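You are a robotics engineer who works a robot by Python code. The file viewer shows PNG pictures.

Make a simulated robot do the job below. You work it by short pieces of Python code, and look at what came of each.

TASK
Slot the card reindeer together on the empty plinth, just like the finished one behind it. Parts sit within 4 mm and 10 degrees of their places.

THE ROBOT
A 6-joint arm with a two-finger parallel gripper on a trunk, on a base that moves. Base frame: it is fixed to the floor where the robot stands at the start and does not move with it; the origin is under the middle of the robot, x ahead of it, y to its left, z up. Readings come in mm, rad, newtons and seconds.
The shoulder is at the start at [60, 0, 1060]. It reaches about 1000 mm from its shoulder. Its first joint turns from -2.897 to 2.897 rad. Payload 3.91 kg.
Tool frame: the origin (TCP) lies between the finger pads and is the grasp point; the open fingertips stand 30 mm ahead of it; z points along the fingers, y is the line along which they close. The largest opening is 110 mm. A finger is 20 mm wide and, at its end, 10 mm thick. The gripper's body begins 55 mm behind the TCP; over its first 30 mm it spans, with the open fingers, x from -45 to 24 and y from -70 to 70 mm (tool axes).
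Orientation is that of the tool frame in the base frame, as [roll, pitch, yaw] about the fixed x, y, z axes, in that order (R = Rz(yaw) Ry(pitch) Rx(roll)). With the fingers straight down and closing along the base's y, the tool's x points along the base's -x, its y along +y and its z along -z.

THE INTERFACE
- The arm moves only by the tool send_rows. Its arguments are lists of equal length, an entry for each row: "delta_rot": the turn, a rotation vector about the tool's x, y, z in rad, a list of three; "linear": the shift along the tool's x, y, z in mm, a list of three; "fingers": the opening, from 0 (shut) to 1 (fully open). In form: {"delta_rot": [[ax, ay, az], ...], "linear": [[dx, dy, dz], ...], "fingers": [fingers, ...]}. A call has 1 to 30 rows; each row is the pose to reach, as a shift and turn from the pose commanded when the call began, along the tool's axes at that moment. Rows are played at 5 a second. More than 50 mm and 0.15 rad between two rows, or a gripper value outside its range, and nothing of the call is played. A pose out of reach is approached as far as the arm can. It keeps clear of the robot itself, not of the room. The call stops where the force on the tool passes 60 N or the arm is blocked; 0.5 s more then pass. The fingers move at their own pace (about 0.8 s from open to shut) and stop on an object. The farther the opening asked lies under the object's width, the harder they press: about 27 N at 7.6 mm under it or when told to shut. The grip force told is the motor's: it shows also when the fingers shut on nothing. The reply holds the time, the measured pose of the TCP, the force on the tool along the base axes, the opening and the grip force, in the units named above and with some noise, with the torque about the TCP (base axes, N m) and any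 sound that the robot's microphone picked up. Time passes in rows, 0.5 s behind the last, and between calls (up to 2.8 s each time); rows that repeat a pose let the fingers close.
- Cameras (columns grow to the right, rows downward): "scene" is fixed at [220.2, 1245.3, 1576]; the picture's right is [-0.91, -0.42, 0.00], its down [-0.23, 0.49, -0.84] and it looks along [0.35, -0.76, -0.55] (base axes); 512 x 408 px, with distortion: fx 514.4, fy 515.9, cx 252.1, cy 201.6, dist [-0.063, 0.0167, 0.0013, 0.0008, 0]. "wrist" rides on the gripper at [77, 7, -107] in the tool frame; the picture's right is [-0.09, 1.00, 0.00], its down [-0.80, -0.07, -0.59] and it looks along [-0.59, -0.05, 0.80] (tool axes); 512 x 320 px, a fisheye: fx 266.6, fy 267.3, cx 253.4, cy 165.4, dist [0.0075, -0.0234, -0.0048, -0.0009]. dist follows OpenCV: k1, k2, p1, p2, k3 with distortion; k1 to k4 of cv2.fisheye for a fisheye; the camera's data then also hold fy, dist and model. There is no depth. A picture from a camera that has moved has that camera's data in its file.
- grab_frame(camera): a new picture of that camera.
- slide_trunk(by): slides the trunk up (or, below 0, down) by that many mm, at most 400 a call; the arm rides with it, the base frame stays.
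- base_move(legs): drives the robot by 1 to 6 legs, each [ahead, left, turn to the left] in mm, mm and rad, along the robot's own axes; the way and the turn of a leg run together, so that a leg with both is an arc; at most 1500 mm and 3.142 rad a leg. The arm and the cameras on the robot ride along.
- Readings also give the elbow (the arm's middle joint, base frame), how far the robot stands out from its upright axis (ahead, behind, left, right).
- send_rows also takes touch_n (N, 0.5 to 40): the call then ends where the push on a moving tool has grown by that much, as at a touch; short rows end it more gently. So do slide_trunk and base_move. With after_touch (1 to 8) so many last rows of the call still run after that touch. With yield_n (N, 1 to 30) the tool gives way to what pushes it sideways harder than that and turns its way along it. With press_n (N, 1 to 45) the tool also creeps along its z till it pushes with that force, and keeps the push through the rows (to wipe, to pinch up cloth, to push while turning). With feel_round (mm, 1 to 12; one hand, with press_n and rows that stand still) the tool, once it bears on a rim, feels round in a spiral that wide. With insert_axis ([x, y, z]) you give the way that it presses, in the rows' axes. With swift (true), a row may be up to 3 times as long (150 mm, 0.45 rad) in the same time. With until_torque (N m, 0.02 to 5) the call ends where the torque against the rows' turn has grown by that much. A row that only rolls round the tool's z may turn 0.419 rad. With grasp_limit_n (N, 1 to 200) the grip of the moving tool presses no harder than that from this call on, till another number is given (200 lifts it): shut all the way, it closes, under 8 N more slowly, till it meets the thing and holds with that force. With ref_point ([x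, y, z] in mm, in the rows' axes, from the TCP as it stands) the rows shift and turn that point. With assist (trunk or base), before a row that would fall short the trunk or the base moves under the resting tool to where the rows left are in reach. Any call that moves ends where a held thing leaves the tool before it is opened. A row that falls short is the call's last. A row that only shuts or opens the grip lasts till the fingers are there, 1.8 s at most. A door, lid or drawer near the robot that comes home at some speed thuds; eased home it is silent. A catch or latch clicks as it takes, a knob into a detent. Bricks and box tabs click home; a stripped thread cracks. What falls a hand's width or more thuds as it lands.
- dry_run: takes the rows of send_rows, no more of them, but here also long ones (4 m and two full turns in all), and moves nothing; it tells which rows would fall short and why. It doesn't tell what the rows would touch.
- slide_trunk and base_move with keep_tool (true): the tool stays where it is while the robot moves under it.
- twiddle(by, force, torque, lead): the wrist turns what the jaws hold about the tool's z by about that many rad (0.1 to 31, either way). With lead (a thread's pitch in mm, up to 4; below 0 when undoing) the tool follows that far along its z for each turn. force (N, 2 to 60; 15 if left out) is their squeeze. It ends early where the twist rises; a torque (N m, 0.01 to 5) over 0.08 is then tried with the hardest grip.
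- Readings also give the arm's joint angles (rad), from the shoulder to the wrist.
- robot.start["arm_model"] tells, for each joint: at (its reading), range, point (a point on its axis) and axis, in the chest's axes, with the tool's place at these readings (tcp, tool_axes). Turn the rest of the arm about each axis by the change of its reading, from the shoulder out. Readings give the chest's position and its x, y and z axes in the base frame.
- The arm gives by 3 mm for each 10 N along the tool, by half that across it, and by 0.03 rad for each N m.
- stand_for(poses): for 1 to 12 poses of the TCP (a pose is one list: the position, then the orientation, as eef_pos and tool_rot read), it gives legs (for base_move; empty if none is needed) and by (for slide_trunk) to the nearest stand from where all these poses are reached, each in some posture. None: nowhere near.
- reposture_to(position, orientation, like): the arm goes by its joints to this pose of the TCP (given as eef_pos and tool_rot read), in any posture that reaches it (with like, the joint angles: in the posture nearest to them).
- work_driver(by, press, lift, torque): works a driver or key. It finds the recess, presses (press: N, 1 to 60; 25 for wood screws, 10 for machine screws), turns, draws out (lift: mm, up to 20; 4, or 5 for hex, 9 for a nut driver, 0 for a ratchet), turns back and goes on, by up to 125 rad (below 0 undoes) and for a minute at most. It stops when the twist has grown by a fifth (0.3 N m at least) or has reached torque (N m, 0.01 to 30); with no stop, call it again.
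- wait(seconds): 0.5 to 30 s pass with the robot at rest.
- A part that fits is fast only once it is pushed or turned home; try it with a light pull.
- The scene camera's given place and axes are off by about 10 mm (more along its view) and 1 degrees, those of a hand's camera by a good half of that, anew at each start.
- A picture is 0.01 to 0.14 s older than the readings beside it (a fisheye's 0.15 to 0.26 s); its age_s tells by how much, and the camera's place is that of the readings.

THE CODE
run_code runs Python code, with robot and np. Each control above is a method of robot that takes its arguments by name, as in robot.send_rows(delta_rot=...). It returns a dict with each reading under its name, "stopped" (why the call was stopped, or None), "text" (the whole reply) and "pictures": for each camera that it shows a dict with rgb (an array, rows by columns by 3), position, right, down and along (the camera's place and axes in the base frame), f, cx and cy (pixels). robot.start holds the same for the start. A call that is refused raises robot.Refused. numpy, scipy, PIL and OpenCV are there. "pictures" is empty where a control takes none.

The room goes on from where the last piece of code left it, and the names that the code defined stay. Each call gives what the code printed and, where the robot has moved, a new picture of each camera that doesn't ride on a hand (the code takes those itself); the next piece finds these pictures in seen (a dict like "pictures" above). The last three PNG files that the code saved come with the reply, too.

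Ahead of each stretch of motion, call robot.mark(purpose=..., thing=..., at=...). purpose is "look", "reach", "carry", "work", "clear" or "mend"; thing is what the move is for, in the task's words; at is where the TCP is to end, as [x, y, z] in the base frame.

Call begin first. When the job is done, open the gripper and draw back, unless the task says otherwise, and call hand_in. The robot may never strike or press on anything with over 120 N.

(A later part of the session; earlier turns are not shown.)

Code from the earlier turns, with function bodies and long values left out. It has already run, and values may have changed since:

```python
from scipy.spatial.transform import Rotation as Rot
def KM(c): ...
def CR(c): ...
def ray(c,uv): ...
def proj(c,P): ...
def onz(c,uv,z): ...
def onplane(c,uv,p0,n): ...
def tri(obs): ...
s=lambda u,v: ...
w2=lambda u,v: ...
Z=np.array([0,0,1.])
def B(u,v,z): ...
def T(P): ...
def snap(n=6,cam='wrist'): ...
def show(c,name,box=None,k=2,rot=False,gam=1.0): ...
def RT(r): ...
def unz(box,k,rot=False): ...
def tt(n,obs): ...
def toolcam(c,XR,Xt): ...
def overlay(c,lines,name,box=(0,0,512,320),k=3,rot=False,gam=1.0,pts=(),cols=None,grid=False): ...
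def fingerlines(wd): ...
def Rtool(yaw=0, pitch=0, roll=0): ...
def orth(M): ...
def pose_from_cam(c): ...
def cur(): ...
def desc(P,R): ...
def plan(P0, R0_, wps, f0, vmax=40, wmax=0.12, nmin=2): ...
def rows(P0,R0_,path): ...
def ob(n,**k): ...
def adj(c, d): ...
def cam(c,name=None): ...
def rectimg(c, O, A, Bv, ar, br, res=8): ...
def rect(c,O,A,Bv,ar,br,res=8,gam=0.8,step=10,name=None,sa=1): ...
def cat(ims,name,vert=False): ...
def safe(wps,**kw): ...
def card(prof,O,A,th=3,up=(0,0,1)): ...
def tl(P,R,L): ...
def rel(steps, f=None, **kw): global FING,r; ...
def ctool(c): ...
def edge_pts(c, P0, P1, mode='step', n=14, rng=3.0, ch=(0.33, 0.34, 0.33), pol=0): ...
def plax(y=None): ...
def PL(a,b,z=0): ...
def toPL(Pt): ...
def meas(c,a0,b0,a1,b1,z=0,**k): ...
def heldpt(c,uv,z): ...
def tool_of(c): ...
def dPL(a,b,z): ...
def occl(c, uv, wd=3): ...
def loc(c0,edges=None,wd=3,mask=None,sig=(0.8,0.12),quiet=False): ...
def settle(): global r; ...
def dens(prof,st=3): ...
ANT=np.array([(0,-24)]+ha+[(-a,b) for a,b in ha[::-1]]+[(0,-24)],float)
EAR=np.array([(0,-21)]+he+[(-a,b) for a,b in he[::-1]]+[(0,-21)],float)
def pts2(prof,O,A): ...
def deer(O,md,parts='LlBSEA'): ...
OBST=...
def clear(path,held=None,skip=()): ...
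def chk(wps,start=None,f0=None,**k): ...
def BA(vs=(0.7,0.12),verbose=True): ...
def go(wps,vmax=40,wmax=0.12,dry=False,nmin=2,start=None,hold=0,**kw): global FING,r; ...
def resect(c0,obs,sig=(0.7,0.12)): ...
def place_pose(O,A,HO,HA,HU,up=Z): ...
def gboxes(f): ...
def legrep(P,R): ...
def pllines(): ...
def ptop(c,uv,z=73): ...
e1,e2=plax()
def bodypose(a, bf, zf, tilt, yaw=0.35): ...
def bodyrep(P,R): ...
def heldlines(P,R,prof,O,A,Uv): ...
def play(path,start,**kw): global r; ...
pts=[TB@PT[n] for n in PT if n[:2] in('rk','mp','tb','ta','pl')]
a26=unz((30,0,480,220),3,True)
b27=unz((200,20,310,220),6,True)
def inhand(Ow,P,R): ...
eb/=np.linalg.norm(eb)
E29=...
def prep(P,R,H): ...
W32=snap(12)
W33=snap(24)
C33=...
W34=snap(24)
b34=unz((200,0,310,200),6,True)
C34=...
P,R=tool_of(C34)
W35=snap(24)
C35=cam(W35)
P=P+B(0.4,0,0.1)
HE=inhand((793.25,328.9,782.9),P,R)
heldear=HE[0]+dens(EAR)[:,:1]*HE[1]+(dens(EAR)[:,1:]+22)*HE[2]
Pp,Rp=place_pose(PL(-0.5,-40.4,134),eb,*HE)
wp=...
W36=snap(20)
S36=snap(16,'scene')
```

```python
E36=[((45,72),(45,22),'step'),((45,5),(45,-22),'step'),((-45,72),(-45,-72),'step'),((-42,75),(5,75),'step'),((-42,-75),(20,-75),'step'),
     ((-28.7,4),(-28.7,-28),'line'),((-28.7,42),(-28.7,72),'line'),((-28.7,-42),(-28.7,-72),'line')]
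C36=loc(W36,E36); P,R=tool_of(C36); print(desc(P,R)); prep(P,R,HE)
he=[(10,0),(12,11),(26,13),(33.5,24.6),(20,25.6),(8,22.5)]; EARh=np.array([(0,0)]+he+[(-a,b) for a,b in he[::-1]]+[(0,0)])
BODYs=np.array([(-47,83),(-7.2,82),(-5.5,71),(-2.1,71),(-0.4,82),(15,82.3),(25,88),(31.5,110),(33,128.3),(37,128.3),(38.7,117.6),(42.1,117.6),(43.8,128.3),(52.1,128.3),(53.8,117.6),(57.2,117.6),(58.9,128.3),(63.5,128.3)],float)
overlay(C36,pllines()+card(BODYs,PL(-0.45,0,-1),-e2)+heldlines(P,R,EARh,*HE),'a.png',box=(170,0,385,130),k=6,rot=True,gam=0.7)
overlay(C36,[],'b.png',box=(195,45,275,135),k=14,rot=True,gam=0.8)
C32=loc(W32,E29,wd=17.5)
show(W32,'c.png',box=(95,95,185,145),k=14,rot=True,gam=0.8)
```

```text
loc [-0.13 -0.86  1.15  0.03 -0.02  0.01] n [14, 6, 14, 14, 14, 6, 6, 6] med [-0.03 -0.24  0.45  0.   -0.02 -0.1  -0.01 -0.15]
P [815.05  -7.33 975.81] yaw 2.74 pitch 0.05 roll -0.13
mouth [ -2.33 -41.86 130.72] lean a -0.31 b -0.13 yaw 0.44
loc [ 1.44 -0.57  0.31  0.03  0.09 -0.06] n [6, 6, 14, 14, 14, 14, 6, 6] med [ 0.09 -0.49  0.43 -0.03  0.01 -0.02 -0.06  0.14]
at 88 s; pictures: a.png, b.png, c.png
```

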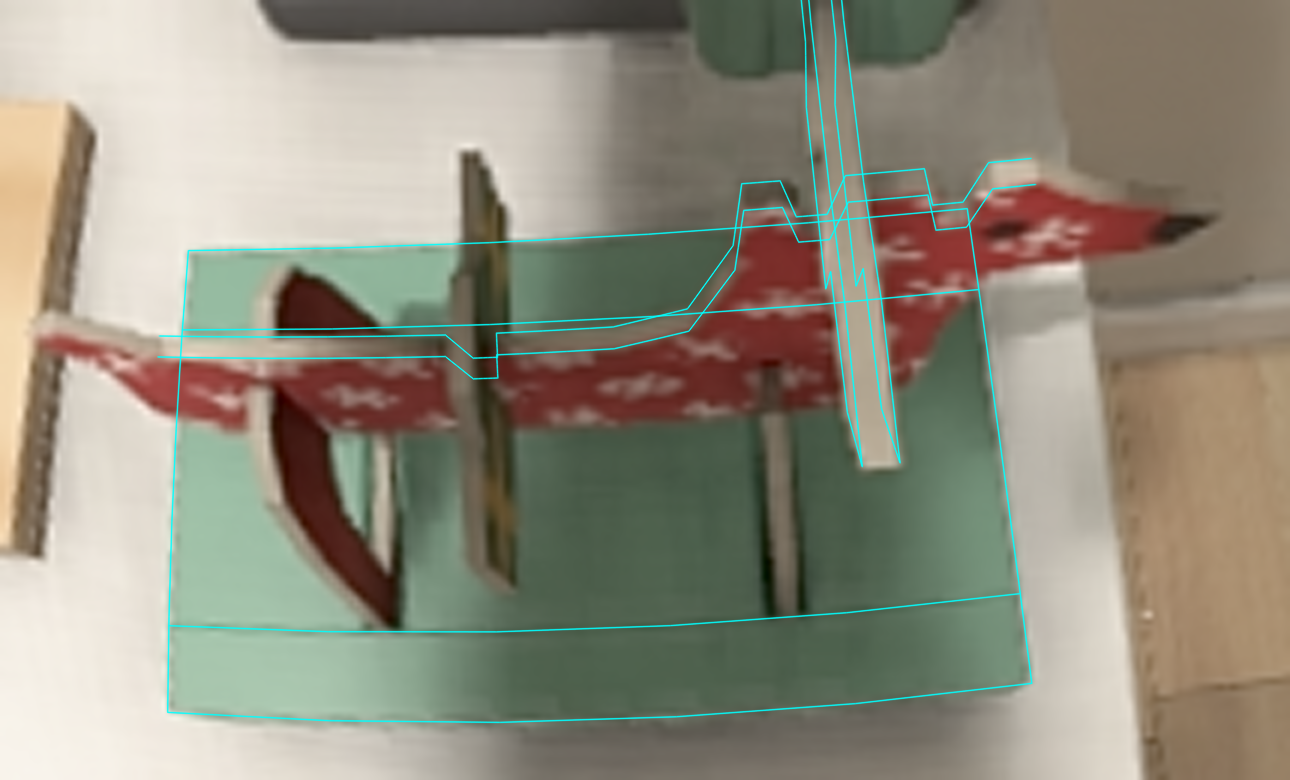

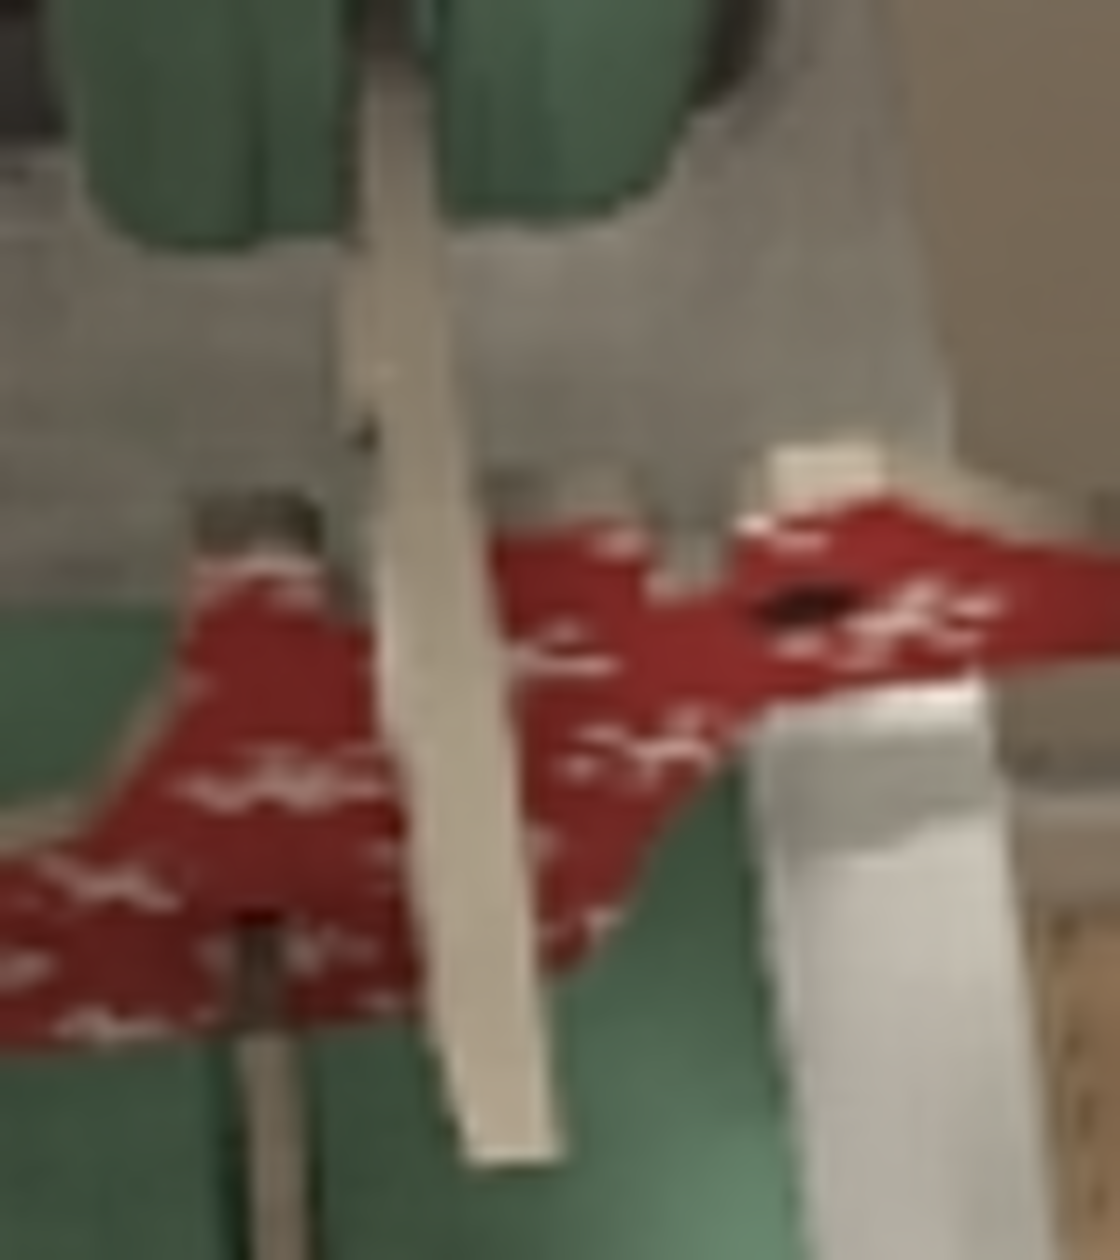

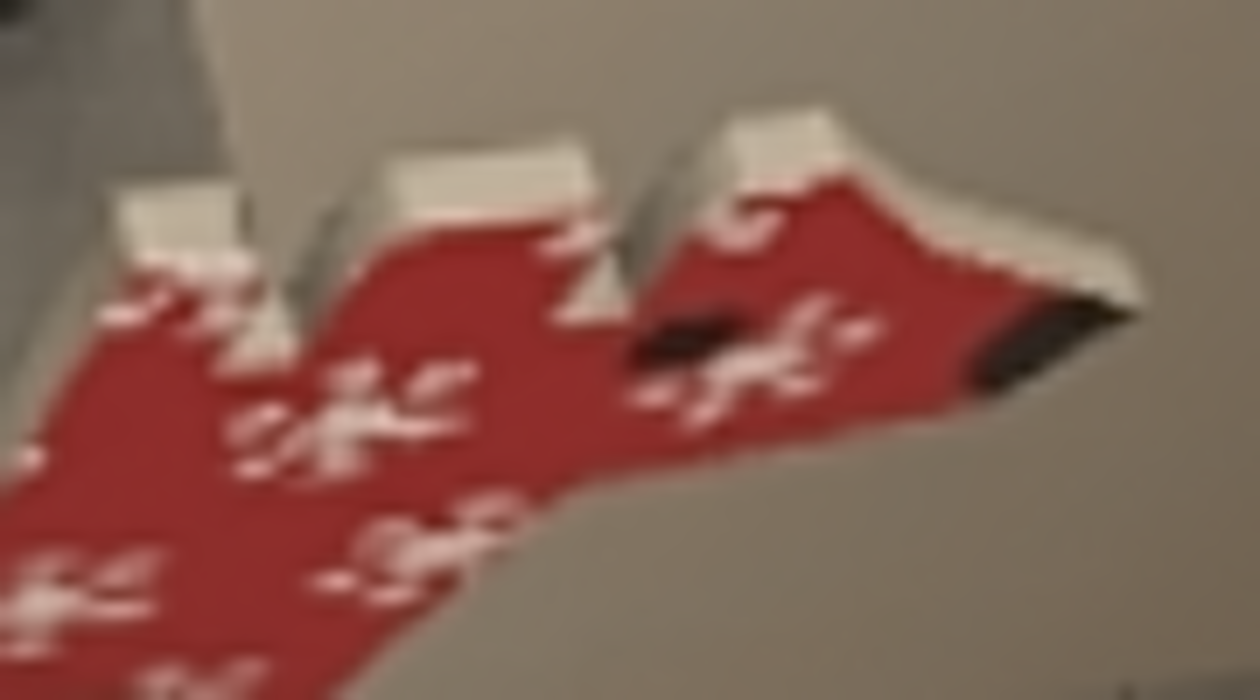

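```python
b36=unz((195,45,275,135),14,True); c32=unz((95,95,185,145),14,True)
print('W36',[ptop(C36,b36(*x),127.3) for x in[(194,530),(322,523),(636,492),(770,475),(884,468)]])
print('W32',[ptop(C32,c32(*x),127.3) for x in[(120,220),(242,212),(392,192),(588,172),(730,155),(838,135)]])
print('tri',[toPL(T(tri([(C36,b36(*a)),(C32,c32(*b))])[0])) for a,b in[((194,530),(120,220)),((322,523),(242,212)),((770,475),(730,155)),((884,468),(838,135))]])
print('ear slot',[heldpt(W36,b36(*x),45.1) for x in[(350,452),(368,512)]],'tip',heldpt(W36,b36(513,1163),20.5))
```

```text
W36 [array([ -0.5 , -33.06, 127.3 ]), array([ -0.63, -38.74, 127.3 ]), array([ -0.43, -52.8 , 127.3 ]), array([ -0.23, -58.9 , 127.3 ]), array([ -0.45, -64.09, 127.3 ])]
W32 [array([  0.41, -32.98, 127.3 ]), array([  0.18, -37.88, 127.3 ]), array([  0.3 , -44.19, 127.3 ]), array([  0.15, -52.67, 127.3 ]), array([  0.11, -59.12, 127.3 ]), array([  0.37, -64.32, 127.3 ])]
tri [array([ -0.15, -32.95, 127.52]), array([  0.58, -38.69, 125.53]), array([ -0.33, -58.78, 127.88]), array([ -0.36, -63.89, 127.98])]
ear slot [array([12.94,  1.57, 45.1 ]), array([15.85,  1.07, 45.1 ])] tip [50.47 -0.01 20.5 ]
at 88 s; pictures: none, as the robot has not moved
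```

```python
d0=dPL(1.6,0.4,0)
rel([d0*.6,d0+[0,0,-1],d0+[0,0,-3],d0+[0,0,-5.5],d0+[0,0,-8],d0+[0,0,-8],d0+[0,0,-8]],touch_n=3)
W37=snap(16); C37=loc(W37,E36); P,R=tool_of(C37); print(desc(P,R)); o=prep(P,R,HE)
overlay(C37,[],'b.png',box=(195,45,275,135),k=12,rot=True,gam=0.8)
```

```text
t 90.0 stopped None F [-0.19 -0.26 -0.2 ] tq [-0.02  0.01  0.03] w 2.3 27.2
 cam  P [815.79  -5.09 970.31] yaw 2.75 pitch 0.01 roll -0.10
 read P [817.4   -5.41 970.4 ] yaw 2.61 pitch -0.06 roll -0.21
 > mean force: [0.04, 0.33, -0.28]
loc [ 0.36 -0.24  0.97  0.01  0.    0.04] n [14, 6, 14, 14, 14, 6, 6, 6] med [-0.04 -0.24  0.56 -0.01 -0.01 -0.04 -0.06 -0.03]
P [816.18  -4.75 969.38] yaw 2.73 pitch 0.01 roll -0.11
mouth [ -1.13 -39.34 124.3 ] lean a -0.27 b -0.12 yaw 0.43
at 90 s; pictures: scene, b.png
```

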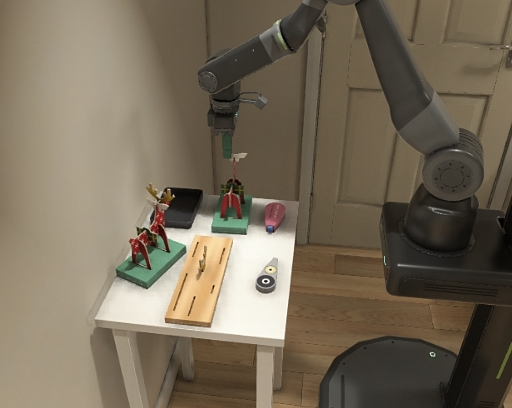

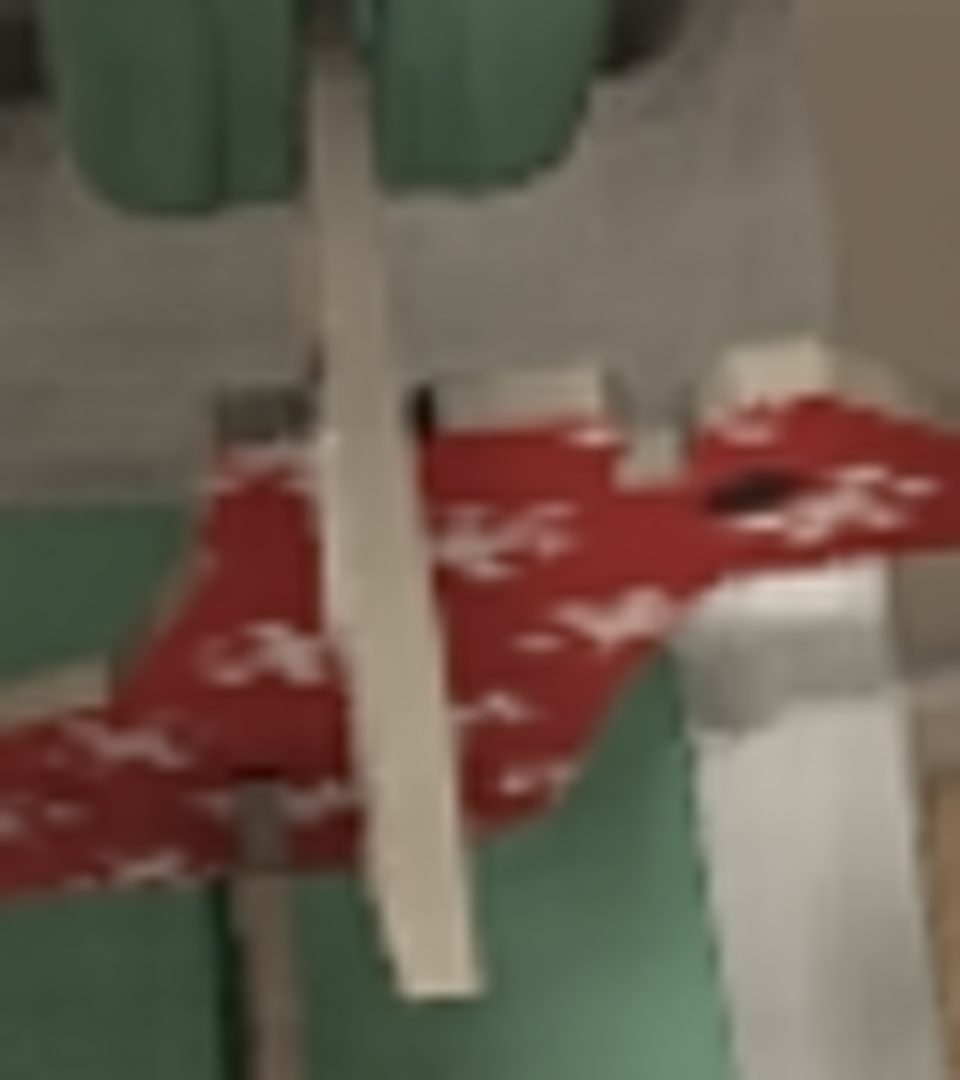

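```python
b37=unz((195,45,275,135),12,True); print([ptop(C37,b37(*x),127.3) for x in[(217,418),(432,400),(602,392),(726,370),(825,362)]])
d0=dPL(0.6,-1.1,0)
steps=[d0*.6+[0,0,-0.5]]+[d0+[0,0,-z] for z in(1.5,3,5,7,9,11,13.5,16,18,19.5,21,22.5,24)]
rel(steps,touch_n=3)
W38=snap(16); C38=loc(W38,E36); P,R=tool_of(C38); print(desc(P,R)); o=prep(P,R,HE)
overlay(C38,pllines()+card(BODYs,PL(-0.45,-0.4,-1),-e2)+heldlines(P,R,EARh,*HE),'a.png',box=(160,0,395,150),k=6,rot=True,gam=0.7)
S38=snap(16,'scene'); show(S38,'s.png',box=(195,130,275,245),k=10,gam=0.8)
```

```text
[array([ -0.15, -33.18, 127.3 ]), array([ -0.11, -43.95, 127.3 ]), array([ -0.52, -52.5 , 127.3 ]), array([  0.02, -58.93, 127.3 ]), array([ -0.1 , -64.04, 127.3 ])]
t 93.4 stopped stopped in row 14: the force on the tool changed by as much as was asked; the commanded pose now lies on the row's line, as far along as the tool got F [-0.42  0.34  0.1 ] tq [-0.01  0.    0.01] w 2.3 26.7
 cam  P [815.97  -6.48 950.7 ] yaw 2.75 pitch 0.08 roll -0.15
 read P [815.93  -6.1  950.5 ] yaw 2.61 pitch -0.06 roll -0.21
 > stopped in row 14: the force on the tool changed by as much as was asked; the commanded pose now lies on the row's line, as far along as the tool got
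loc [ 1.26 -0.98  0.89  0.03  0.03  0.01] n [14, 6, 13, 14, 14, 6, 6, 6] med [-0.02 -0.23  0.45  0.01 -0.02 -0.09  0.04 -0.05]
P [815.74  -5.15 949.38] yaw 2.75 pitch 0.07 roll -0.17
mouth [ -1.54 -39.69 104.29] lean a -0.33 b -0.17 yaw 0.45
at 93 s; pictures: scene, a.png, s.png
```

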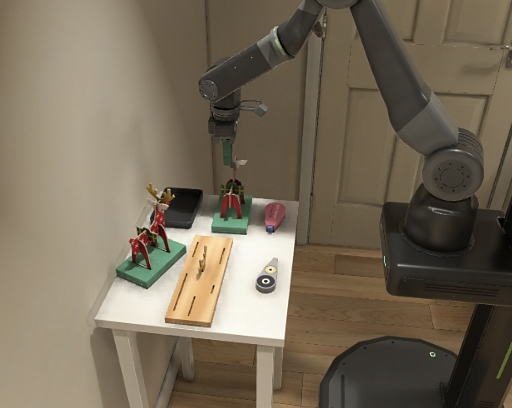

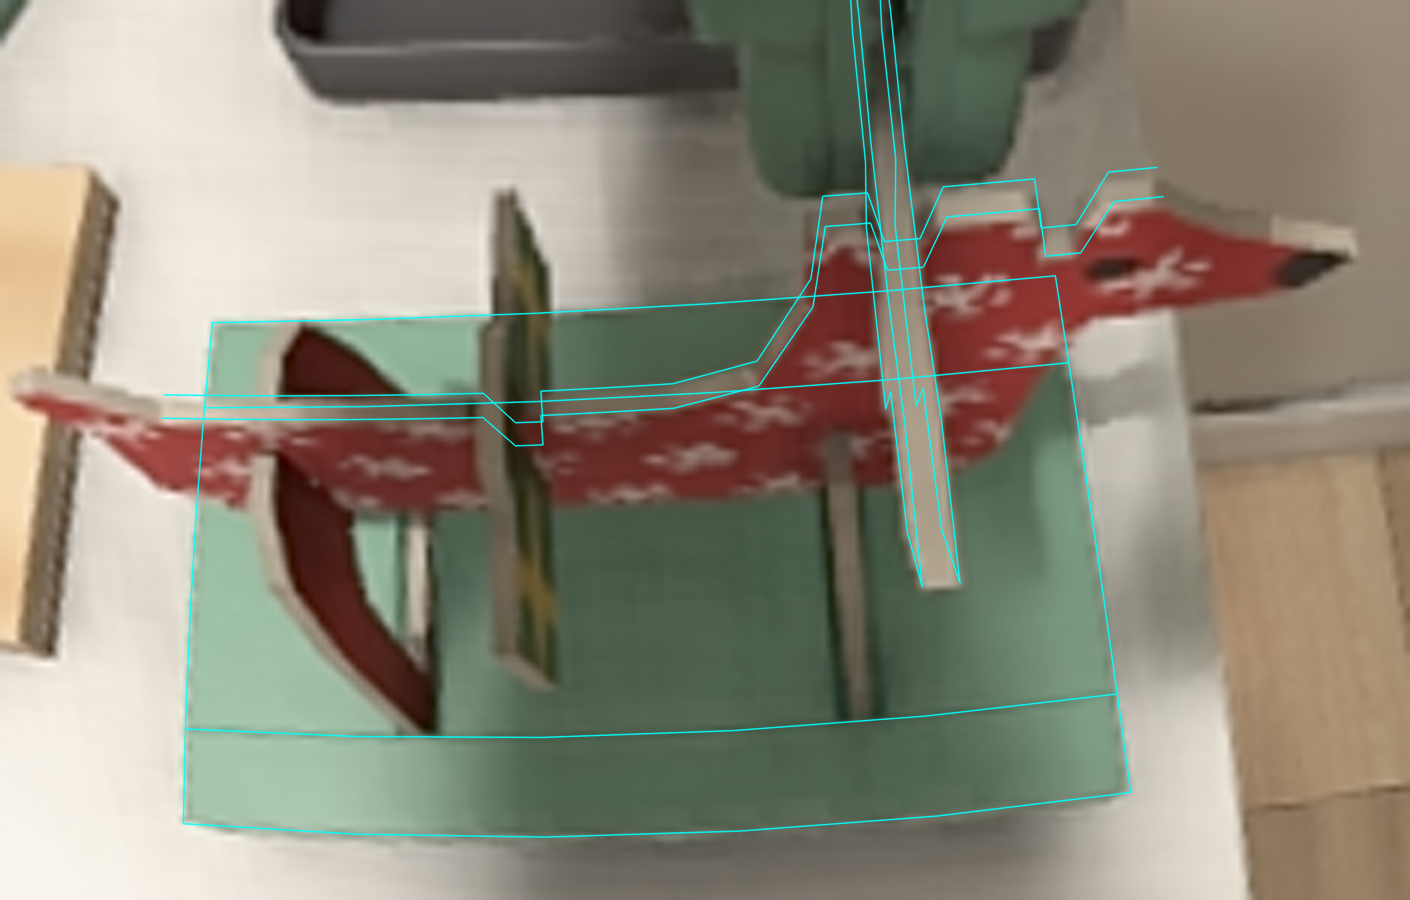

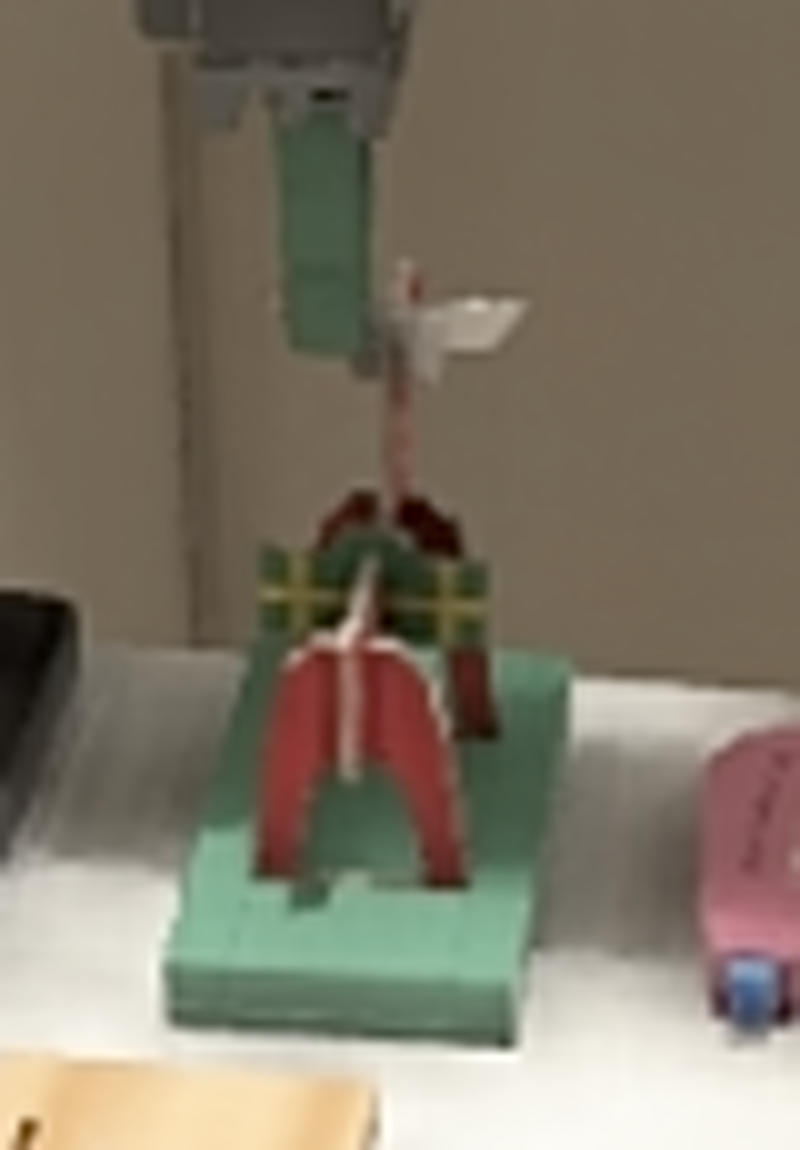

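```python
robot.mark(purpose='clear',thing='ears piece',at=B(815.7,-5.2,985).tolist())
rel([(0,0,0)],f=18)
OBST['new']=np.vstack(list(deer(PL(-0.45,0,-1),-e2,'LlBSE').values()))
Ra=Rtool(90.5,0)
wp=[(P+34*Z,R,18),(B(800,120,975),Rtool(35,0),18),(B(818,262,925),Rtool(85,0),18),(B(827.2,284,888),Ra,18)]
chk(wp,start=(P,R)); chk([(B(827.2,284,843.5),Ra,18)],start=wp[-1][:2])
rel([(0,0,7),(0,0,20),(0,0,34)])
W39=snap(12)
robot.mark(purpose='reach',thing='antlers piece',at=B(827.2,284,843.5).tolist())
go(wp[1:],start=(P+34*Z,R),hold=2)
W40=snap(24); C40=cam(W40)
overlay(C40,[],'a.png',box=(30,0,480,220),k=3,rot=True,gam=0.8,pts=pts)
overlay(C40,[],'b.png',box=(200,0,310,200),k=6,rot=True,gam=0.6,pts=pts)
show(W39,'c.png',box=(160,0,395,150),k=6,rot=True,gam=0.7)
```

```text
t 94.2 stopped None F [0.25 0.13 0.5 ] tq [ 0.03 -0.02 -0.04] w 18.3 0.0
 cam  P [816.33  -6.25 950.62] yaw 2.75 pitch 0.03 roll -0.18
 read P [816.43  -5.84 950.4 ] yaw 2.61 pitch -0.06 roll -0.21
 > mean force: [0.08, 0.15, -0.15]
clear: new-fing 5.5@0, ant-fing 18.9@44 of 45
clear: ant-fing 8.9@2, model-palm 25.5@5 of 6
t 95.2 stopped None F [0.25 0.13 0.9 ] tq [-0.01 -0.01  0.03] w 18.3 0.1
 cam  P [816.66  -8.33 985.42] yaw 2.72 pitch -0.05 roll -0.07
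 read P [816.74  -7.51 985.4 ] yaw 2.61 pitch -0.06 roll -0.32
t 99.5 rows 17 stopped None F [-1.04  0.01  0.  ] tq [-0.02 -0.03  0.  ] w 18.3 0.0
 aim  P [827.2 284.  888. ] yaw 90.50 pitch -0.00 roll -0.00
 cam  P [829.29 282.21 889.24] yaw 89.99 pitch -0.12 roll 0.07
 read P [828.73 283.32 889.5 ] yaw 89.82 pitch -0.29 roll 0.03
at 99 s; pictures: scene, a.png, b.png, c.png
```

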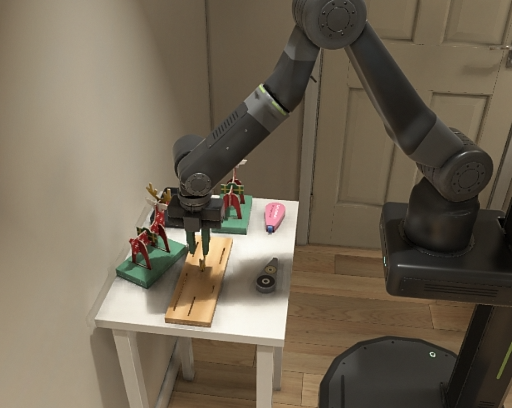

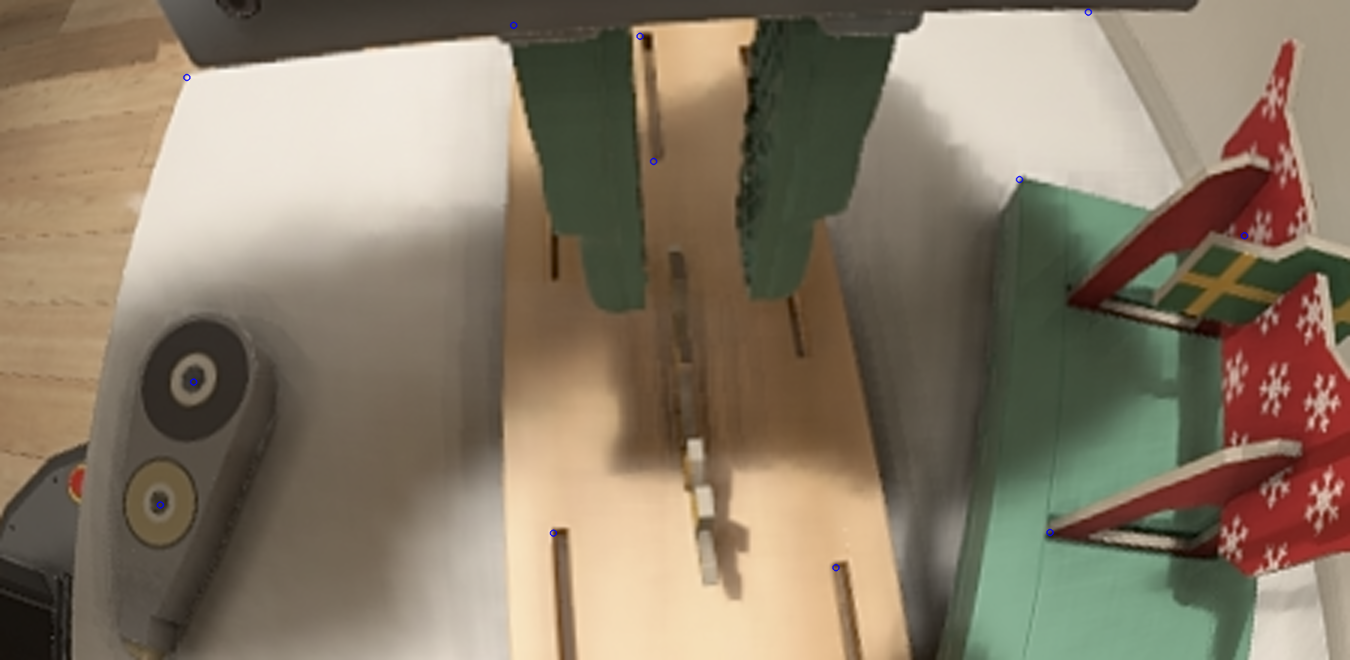

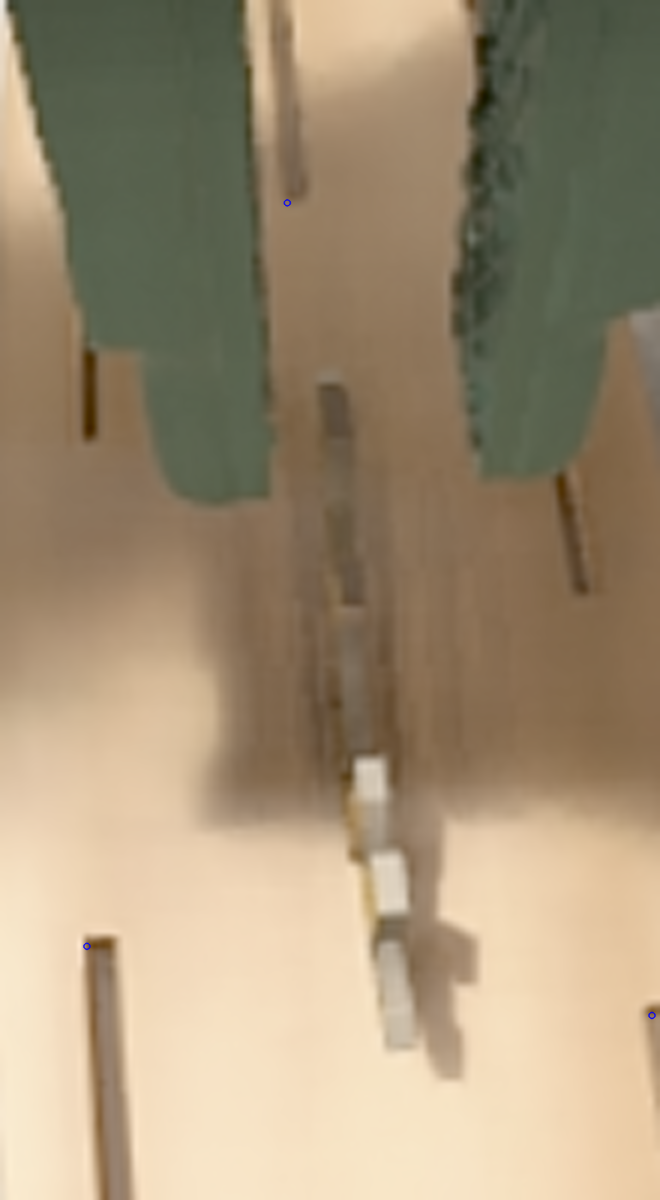

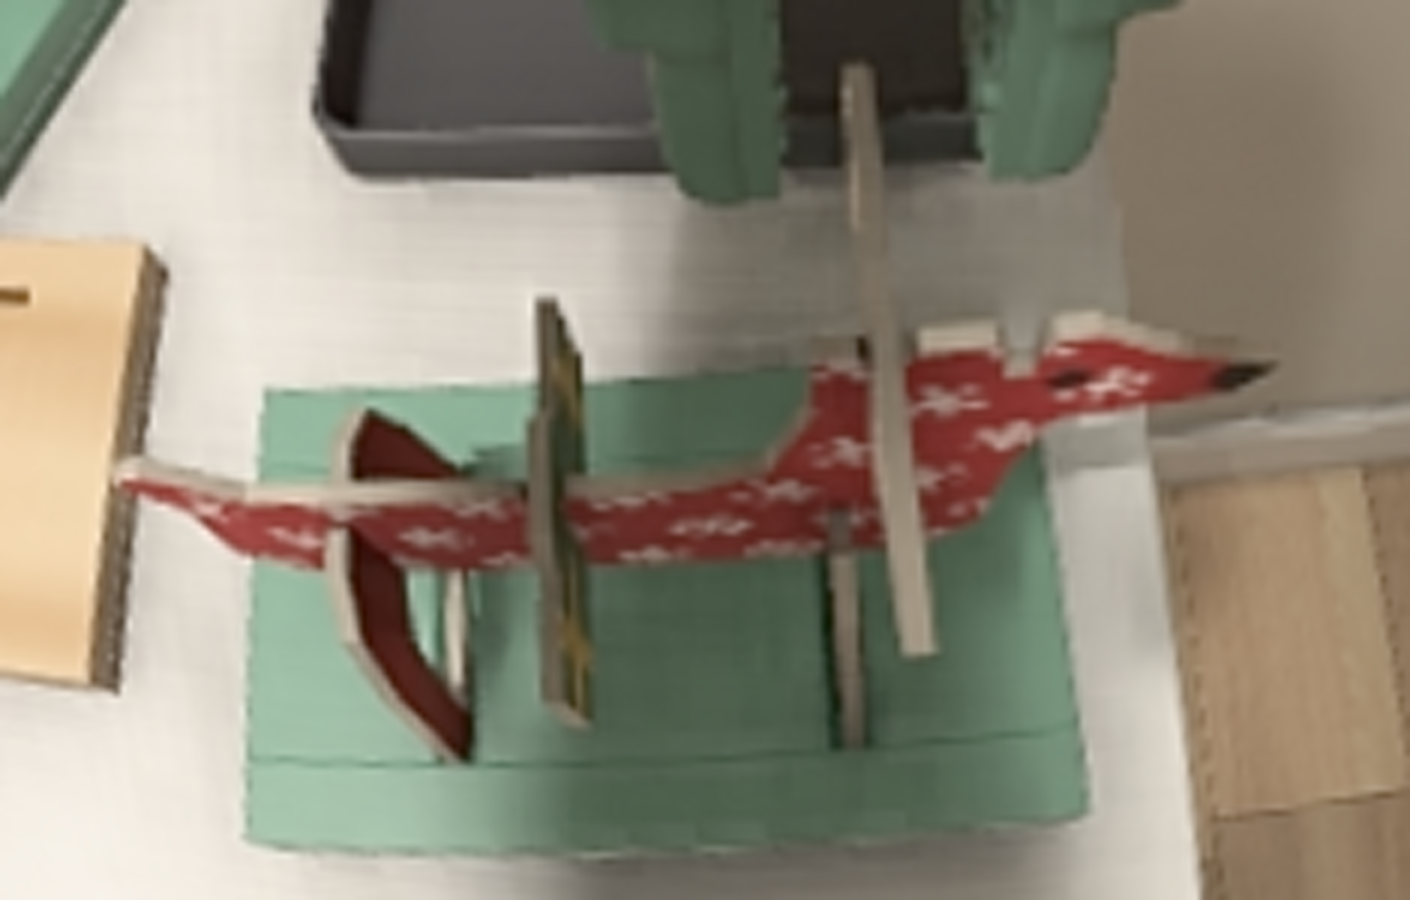

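```python
C40=resect(W40,[('tape1',a26(193,379)),('tape2',a26(159,501)),('tb_c2',a26(187,77)),('mp_fl',a26(1022,177)),('rk_l2r',b34(285,200)),('rk_sadl',b34(87,942)),('mp_legf',a26(1048,533))],sig=(1.2,0.12))
P,R=tool_of(C40); print(desc(P,R))
print([T(onz(C40,b34(*x),z)) for x,z in[((330,382),841.5),((370,758),828.5),((386,852),841.5),((392,912),841.5),((401,1048),825.5)]])
go([(B(827.4,283.8,843.3),Rtool(90.4,0),18.3)],vmax=14,start=(P,R),hold=2)
W41=snap(24); C41=cam(W41)
overlay(C41,[],'a.png',box=(30,0,480,220),k=3,rot=True,gam=0.8,pts=pts)
overlay(C41,[],'b.png',box=(200,10,310,210),k=6,rot=True,gam=0.6,pts=pts)
```

```text
resect [-0.26 -0.44 -0.12  0.    0.07 -0.08] [ 0.02 -0.19 -0.15 -0.46  0.09  0.45  1.07 -0.31 -0.22  0.08  0.36 -0.   -0.33  0.73]
P [829.42 281.77 889.08] yaw 90.05 pitch -0.12 roll 0.07
[array([827.1 , 294.25, 841.5 ]), array([827.87, 254.7 , 828.5 ]), array([827.83, 241.02, 841.5 ]), array([827.79, 234.95, 841.5 ]), array([828.07, 223.26, 825.5 ])]
t 100.9 rows 7 stopped None F [-0.6  -0.23 -0.7 ] tq [0.02 0.06 0.  ] w 18.3 0.1
 aim  P [827.4 283.8 843.3] yaw 90.40 pitch -0.00 roll -0.00
 cam  P [828.88 285.6  841.94] yaw 90.50 pitch -0.12 roll -0.01
 read P [827.75 286.87 841.8 ] yaw 90.45 pitch -0.29 roll -0.09
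at 101 s; pictures: scene, a.png, b.png
```

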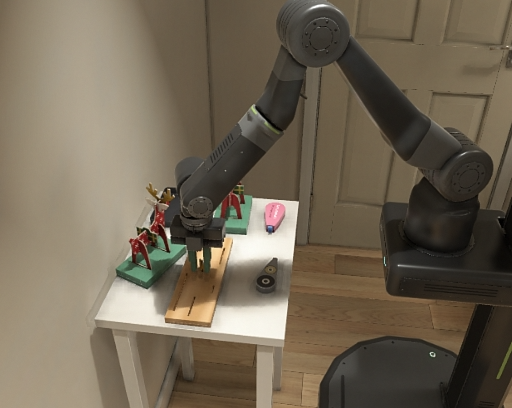

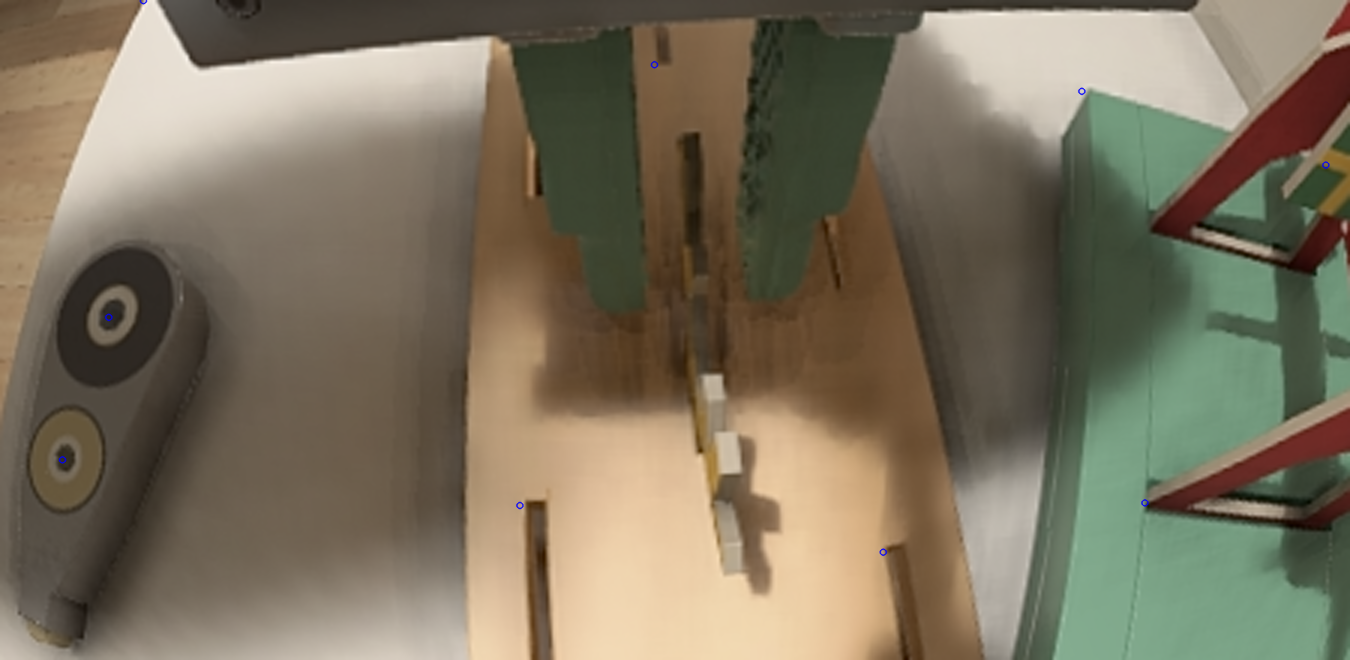

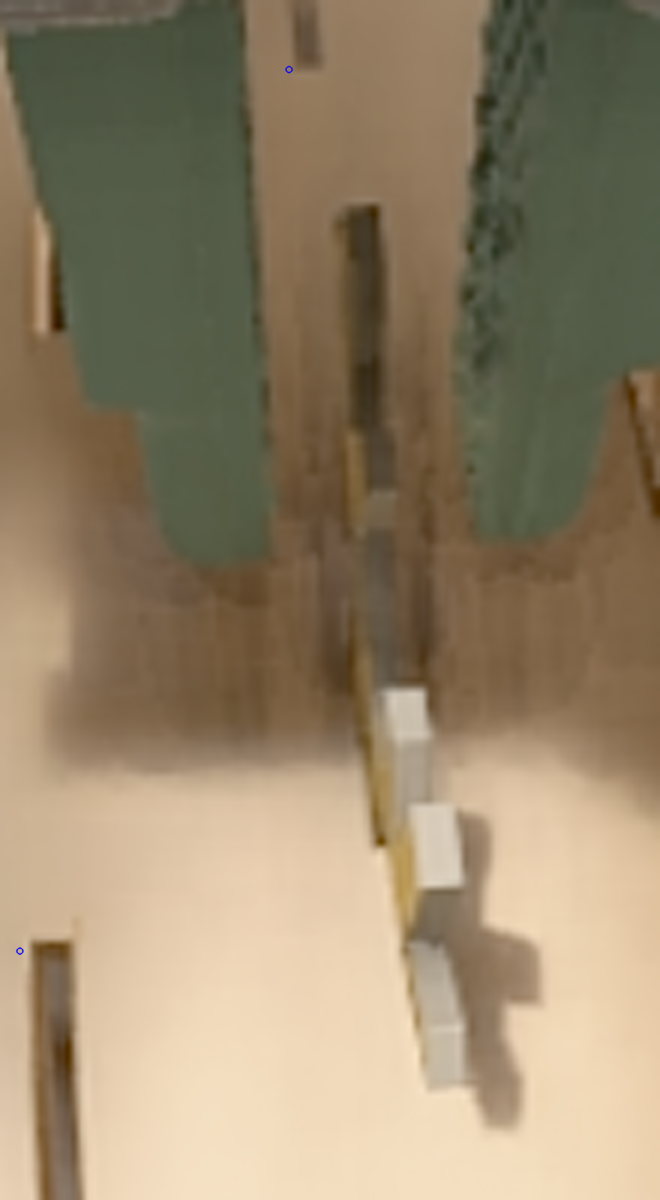

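```python
b41=unz((200,10,310,210),6,True)
C41=resect(W41,[('tape1',a26(113,315)),('tape2',a26(65,458)),('mp_fl',a26(1089,89)),('rk_l2r',b41(297,68)),('rk_sadl',b41(33,946)),('mp_legf',a26(1146,506))],sig=(1.2,0.12))
P,R=tool_of(C41); print(desc(P,R))
print([T(onz(C41,b41(*x),z)) for x,z in[((358,205),841.5),((381,492),828.5),((404,688),828.5),((432,804),841.5),((441,886),841.5),((448,1087),825.5)]])
rel([(0,0,0.6)],f=18.3) if False else None
rel([(0,0,0)]*3,f=0)
W42=snap(24); C42=cam(W42)
overlay(C42,[],'b.png',box=(200,10,310,210),k=6,rot=True,gam=0.6)
overlay(C42,[],'a.png',box=(30,0,480,220),k=3,rot=True,gam=0.8)
```

```text
resect [ 1.05 -0.18 -0.37  0.04  0.07 -0.11] [ 0.23 -0.11 -0.25 -0.03  1.47 -0.49 -0.14  0.12  0.34 -0.16 -0.63  1.84]
P [827.7  285.29 842.09] yaw 90.58 pitch -0.14 roll -0.01
[array([827.47, 293.52, 841.5 ]), array([827.74, 272.69, 828.5 ]), array([827.89, 254.74, 828.5 ]), array([827.97, 240.85, 841.5 ]), array([827.97, 234.91, 841.5 ]), array([828.23, 222.89, 825.5 ])]
t 102.1 stopped None F [ 0.15  0.48 -0.5 ] tq [ 0.03 -0.02 -0.01] w 2.5 27.3
 cam  P [827.93 285.27 841.73] yaw 90.57 pitch 0.25 roll -0.07
 read P [827.68 287.   842.1 ] yaw 90.45 pitch 0.23 roll -0.15
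 > mean force: [-0.16, -0.1, -0.02]
at 102 s; pictures: scene, b.png, a.png
```

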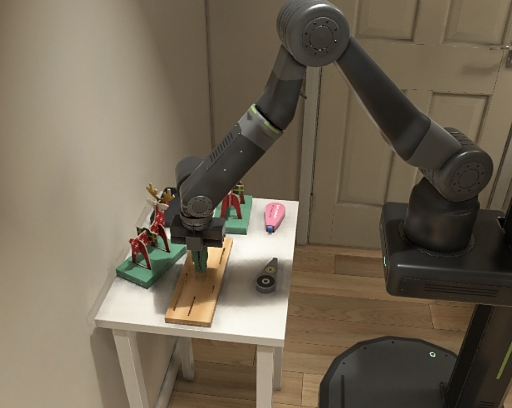

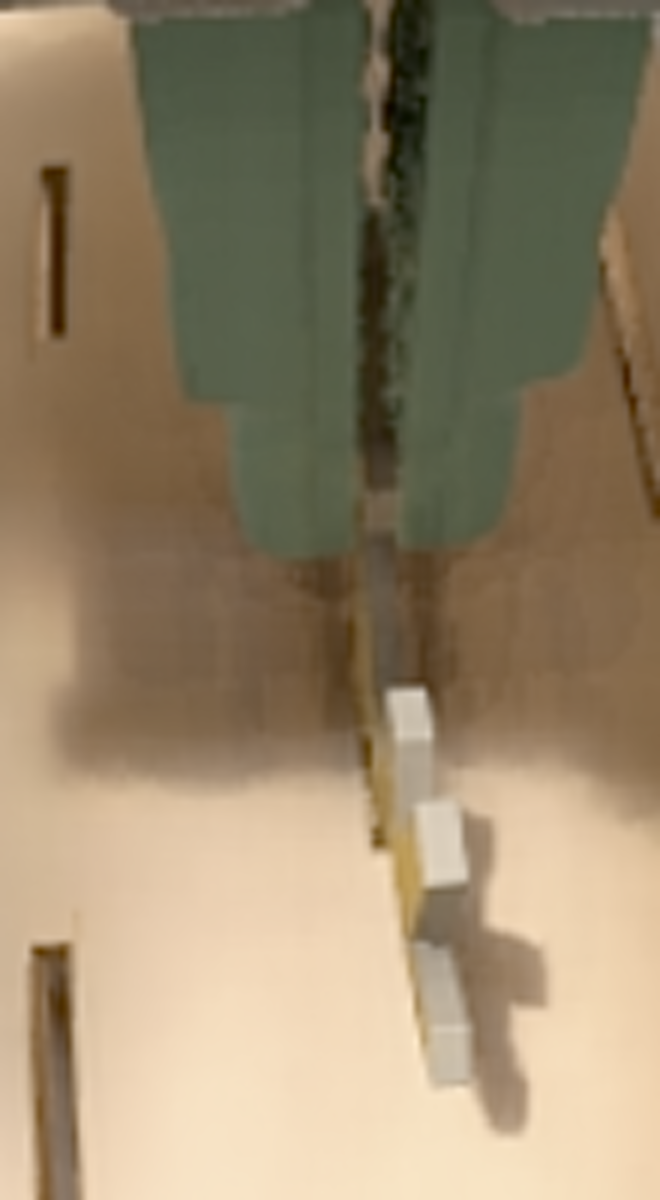

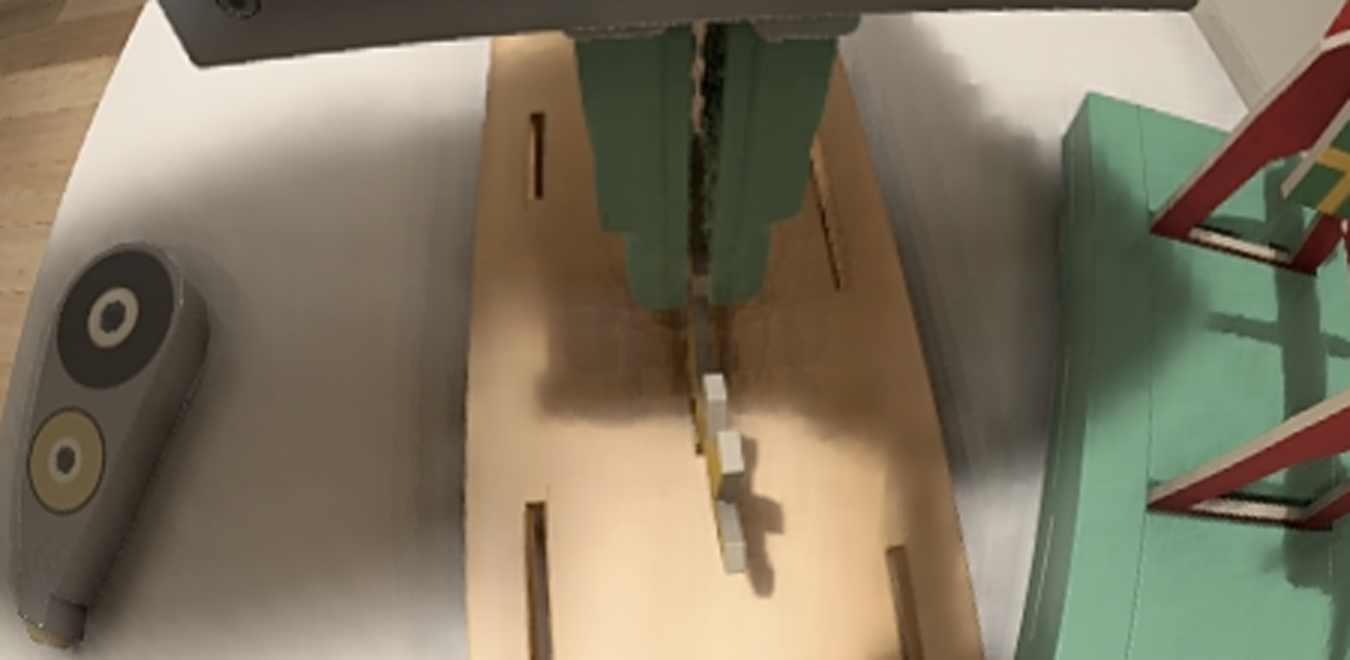

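```python
R=R@Rot.from_euler('y',-0.18,degrees=True).as_matrix(); print(desc(P,R))
HAn=inhand((827.8,263.95,782.9),P,R)
heldant=HAn[0]+dens(ANT)[:,:1]*HAn[1]+(dens(ANT)[:,1:]+25.4)*HAn[2]
OBST.pop('ant',None)
Pp,Rp=place_pose(PL(-0.5,-55,135.5),-eb,*HAn); print(desc(Pp,Rp))
wp=[(P+B(0,0,5),R,0),(P+B(0,0,22),R,0),(B(812,272,915),Rtool(80,0),0),(B(806,120,1000),Rtool(28,0),0),(Pp+B(0,22,16),Rp,0),(Pp+B(0,1,6),Rp,0),(Pp,Rp,0)]
chk(wp,start=(P,R),held=heldant)
```

```text
P [827.7  285.29 842.09] yaw 90.58 pitch 0.04 roll -0.01
in hand [21.37  0.11 59.18] [ 1.  0. -0.] [-0.  0. -1.]
P [822.27 -20.1  994.63] yaw 2.60 pitch 0.04 roll 0.00
clear: new-held 9.3@46, model-palm 26.6@0, new-fing 34.8@46 of 47
at 102 s; pictures: none, as the robot has not moved
```

```python
robot.mark(purpose='carry',thing='antlers piece',at=(Pp-32*Z).tolist())
go(wp,start=(P,R),vmax=32,hold=2)
W43=snap(20); C43=loc(W43,E36); P,R=tool_of(C43); print(desc(P,R))
HAr=(HAn[0],-HAn[1],HAn[2]); prep(P,R,HAr)
ANTh=ANT+[0,25.4]; ANTh[ANTh[:,1]<2,1]=0
overlay(C43,pllines()+card(BODYs,PL(-0.45,0,-1),-e2)+heldlines(P,R,ANTh,*HAn),'a.png',box=(170,0,405,150),k=6,rot=True,gam=0.7)
overlay(C43,[],'b.png',box=(205,30,305,140),k=11,rot=True,gam=0.8)
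S43=snap(16,'scene'); show(S43,'s.png',box=(195,120,275,245),k=9,gam=0.8)
```

```text
t 106.5 rows 18 stopped None F [ 0.1  -0.35  0.5 ] tq [-0.    0.03  0.03] w 2.5 27.2
 aim  P [822.27 -20.1  994.63] yaw 2.60 pitch 0.04 roll 0.00
 cam  P [821.16 -21.25 996.22] yaw 2.99 pitch -0.08 roll 0.27
 read P [822.06 -21.24 996.  ] yaw 2.73 pitch -0.29 roll 0.21
loc [ 0.12 -0.21  0.47 -0.01 -0.03  0.05] n [14, 6, 8, 14, 11, 6, 6, 6] med [ 0.07  0.07  0.05 -0.1   0.05 -0.05 -0.09 -0.15]
P [821.29 -21.18 995.72] yaw 2.96 pitch -0.08 roll 0.27
mouth [ -1.64 -56.44 136.64] lean a 0.11 b 0.27 yaw 0.66
at 107 s; pictures: scene, a.png, b.png, s.png
```

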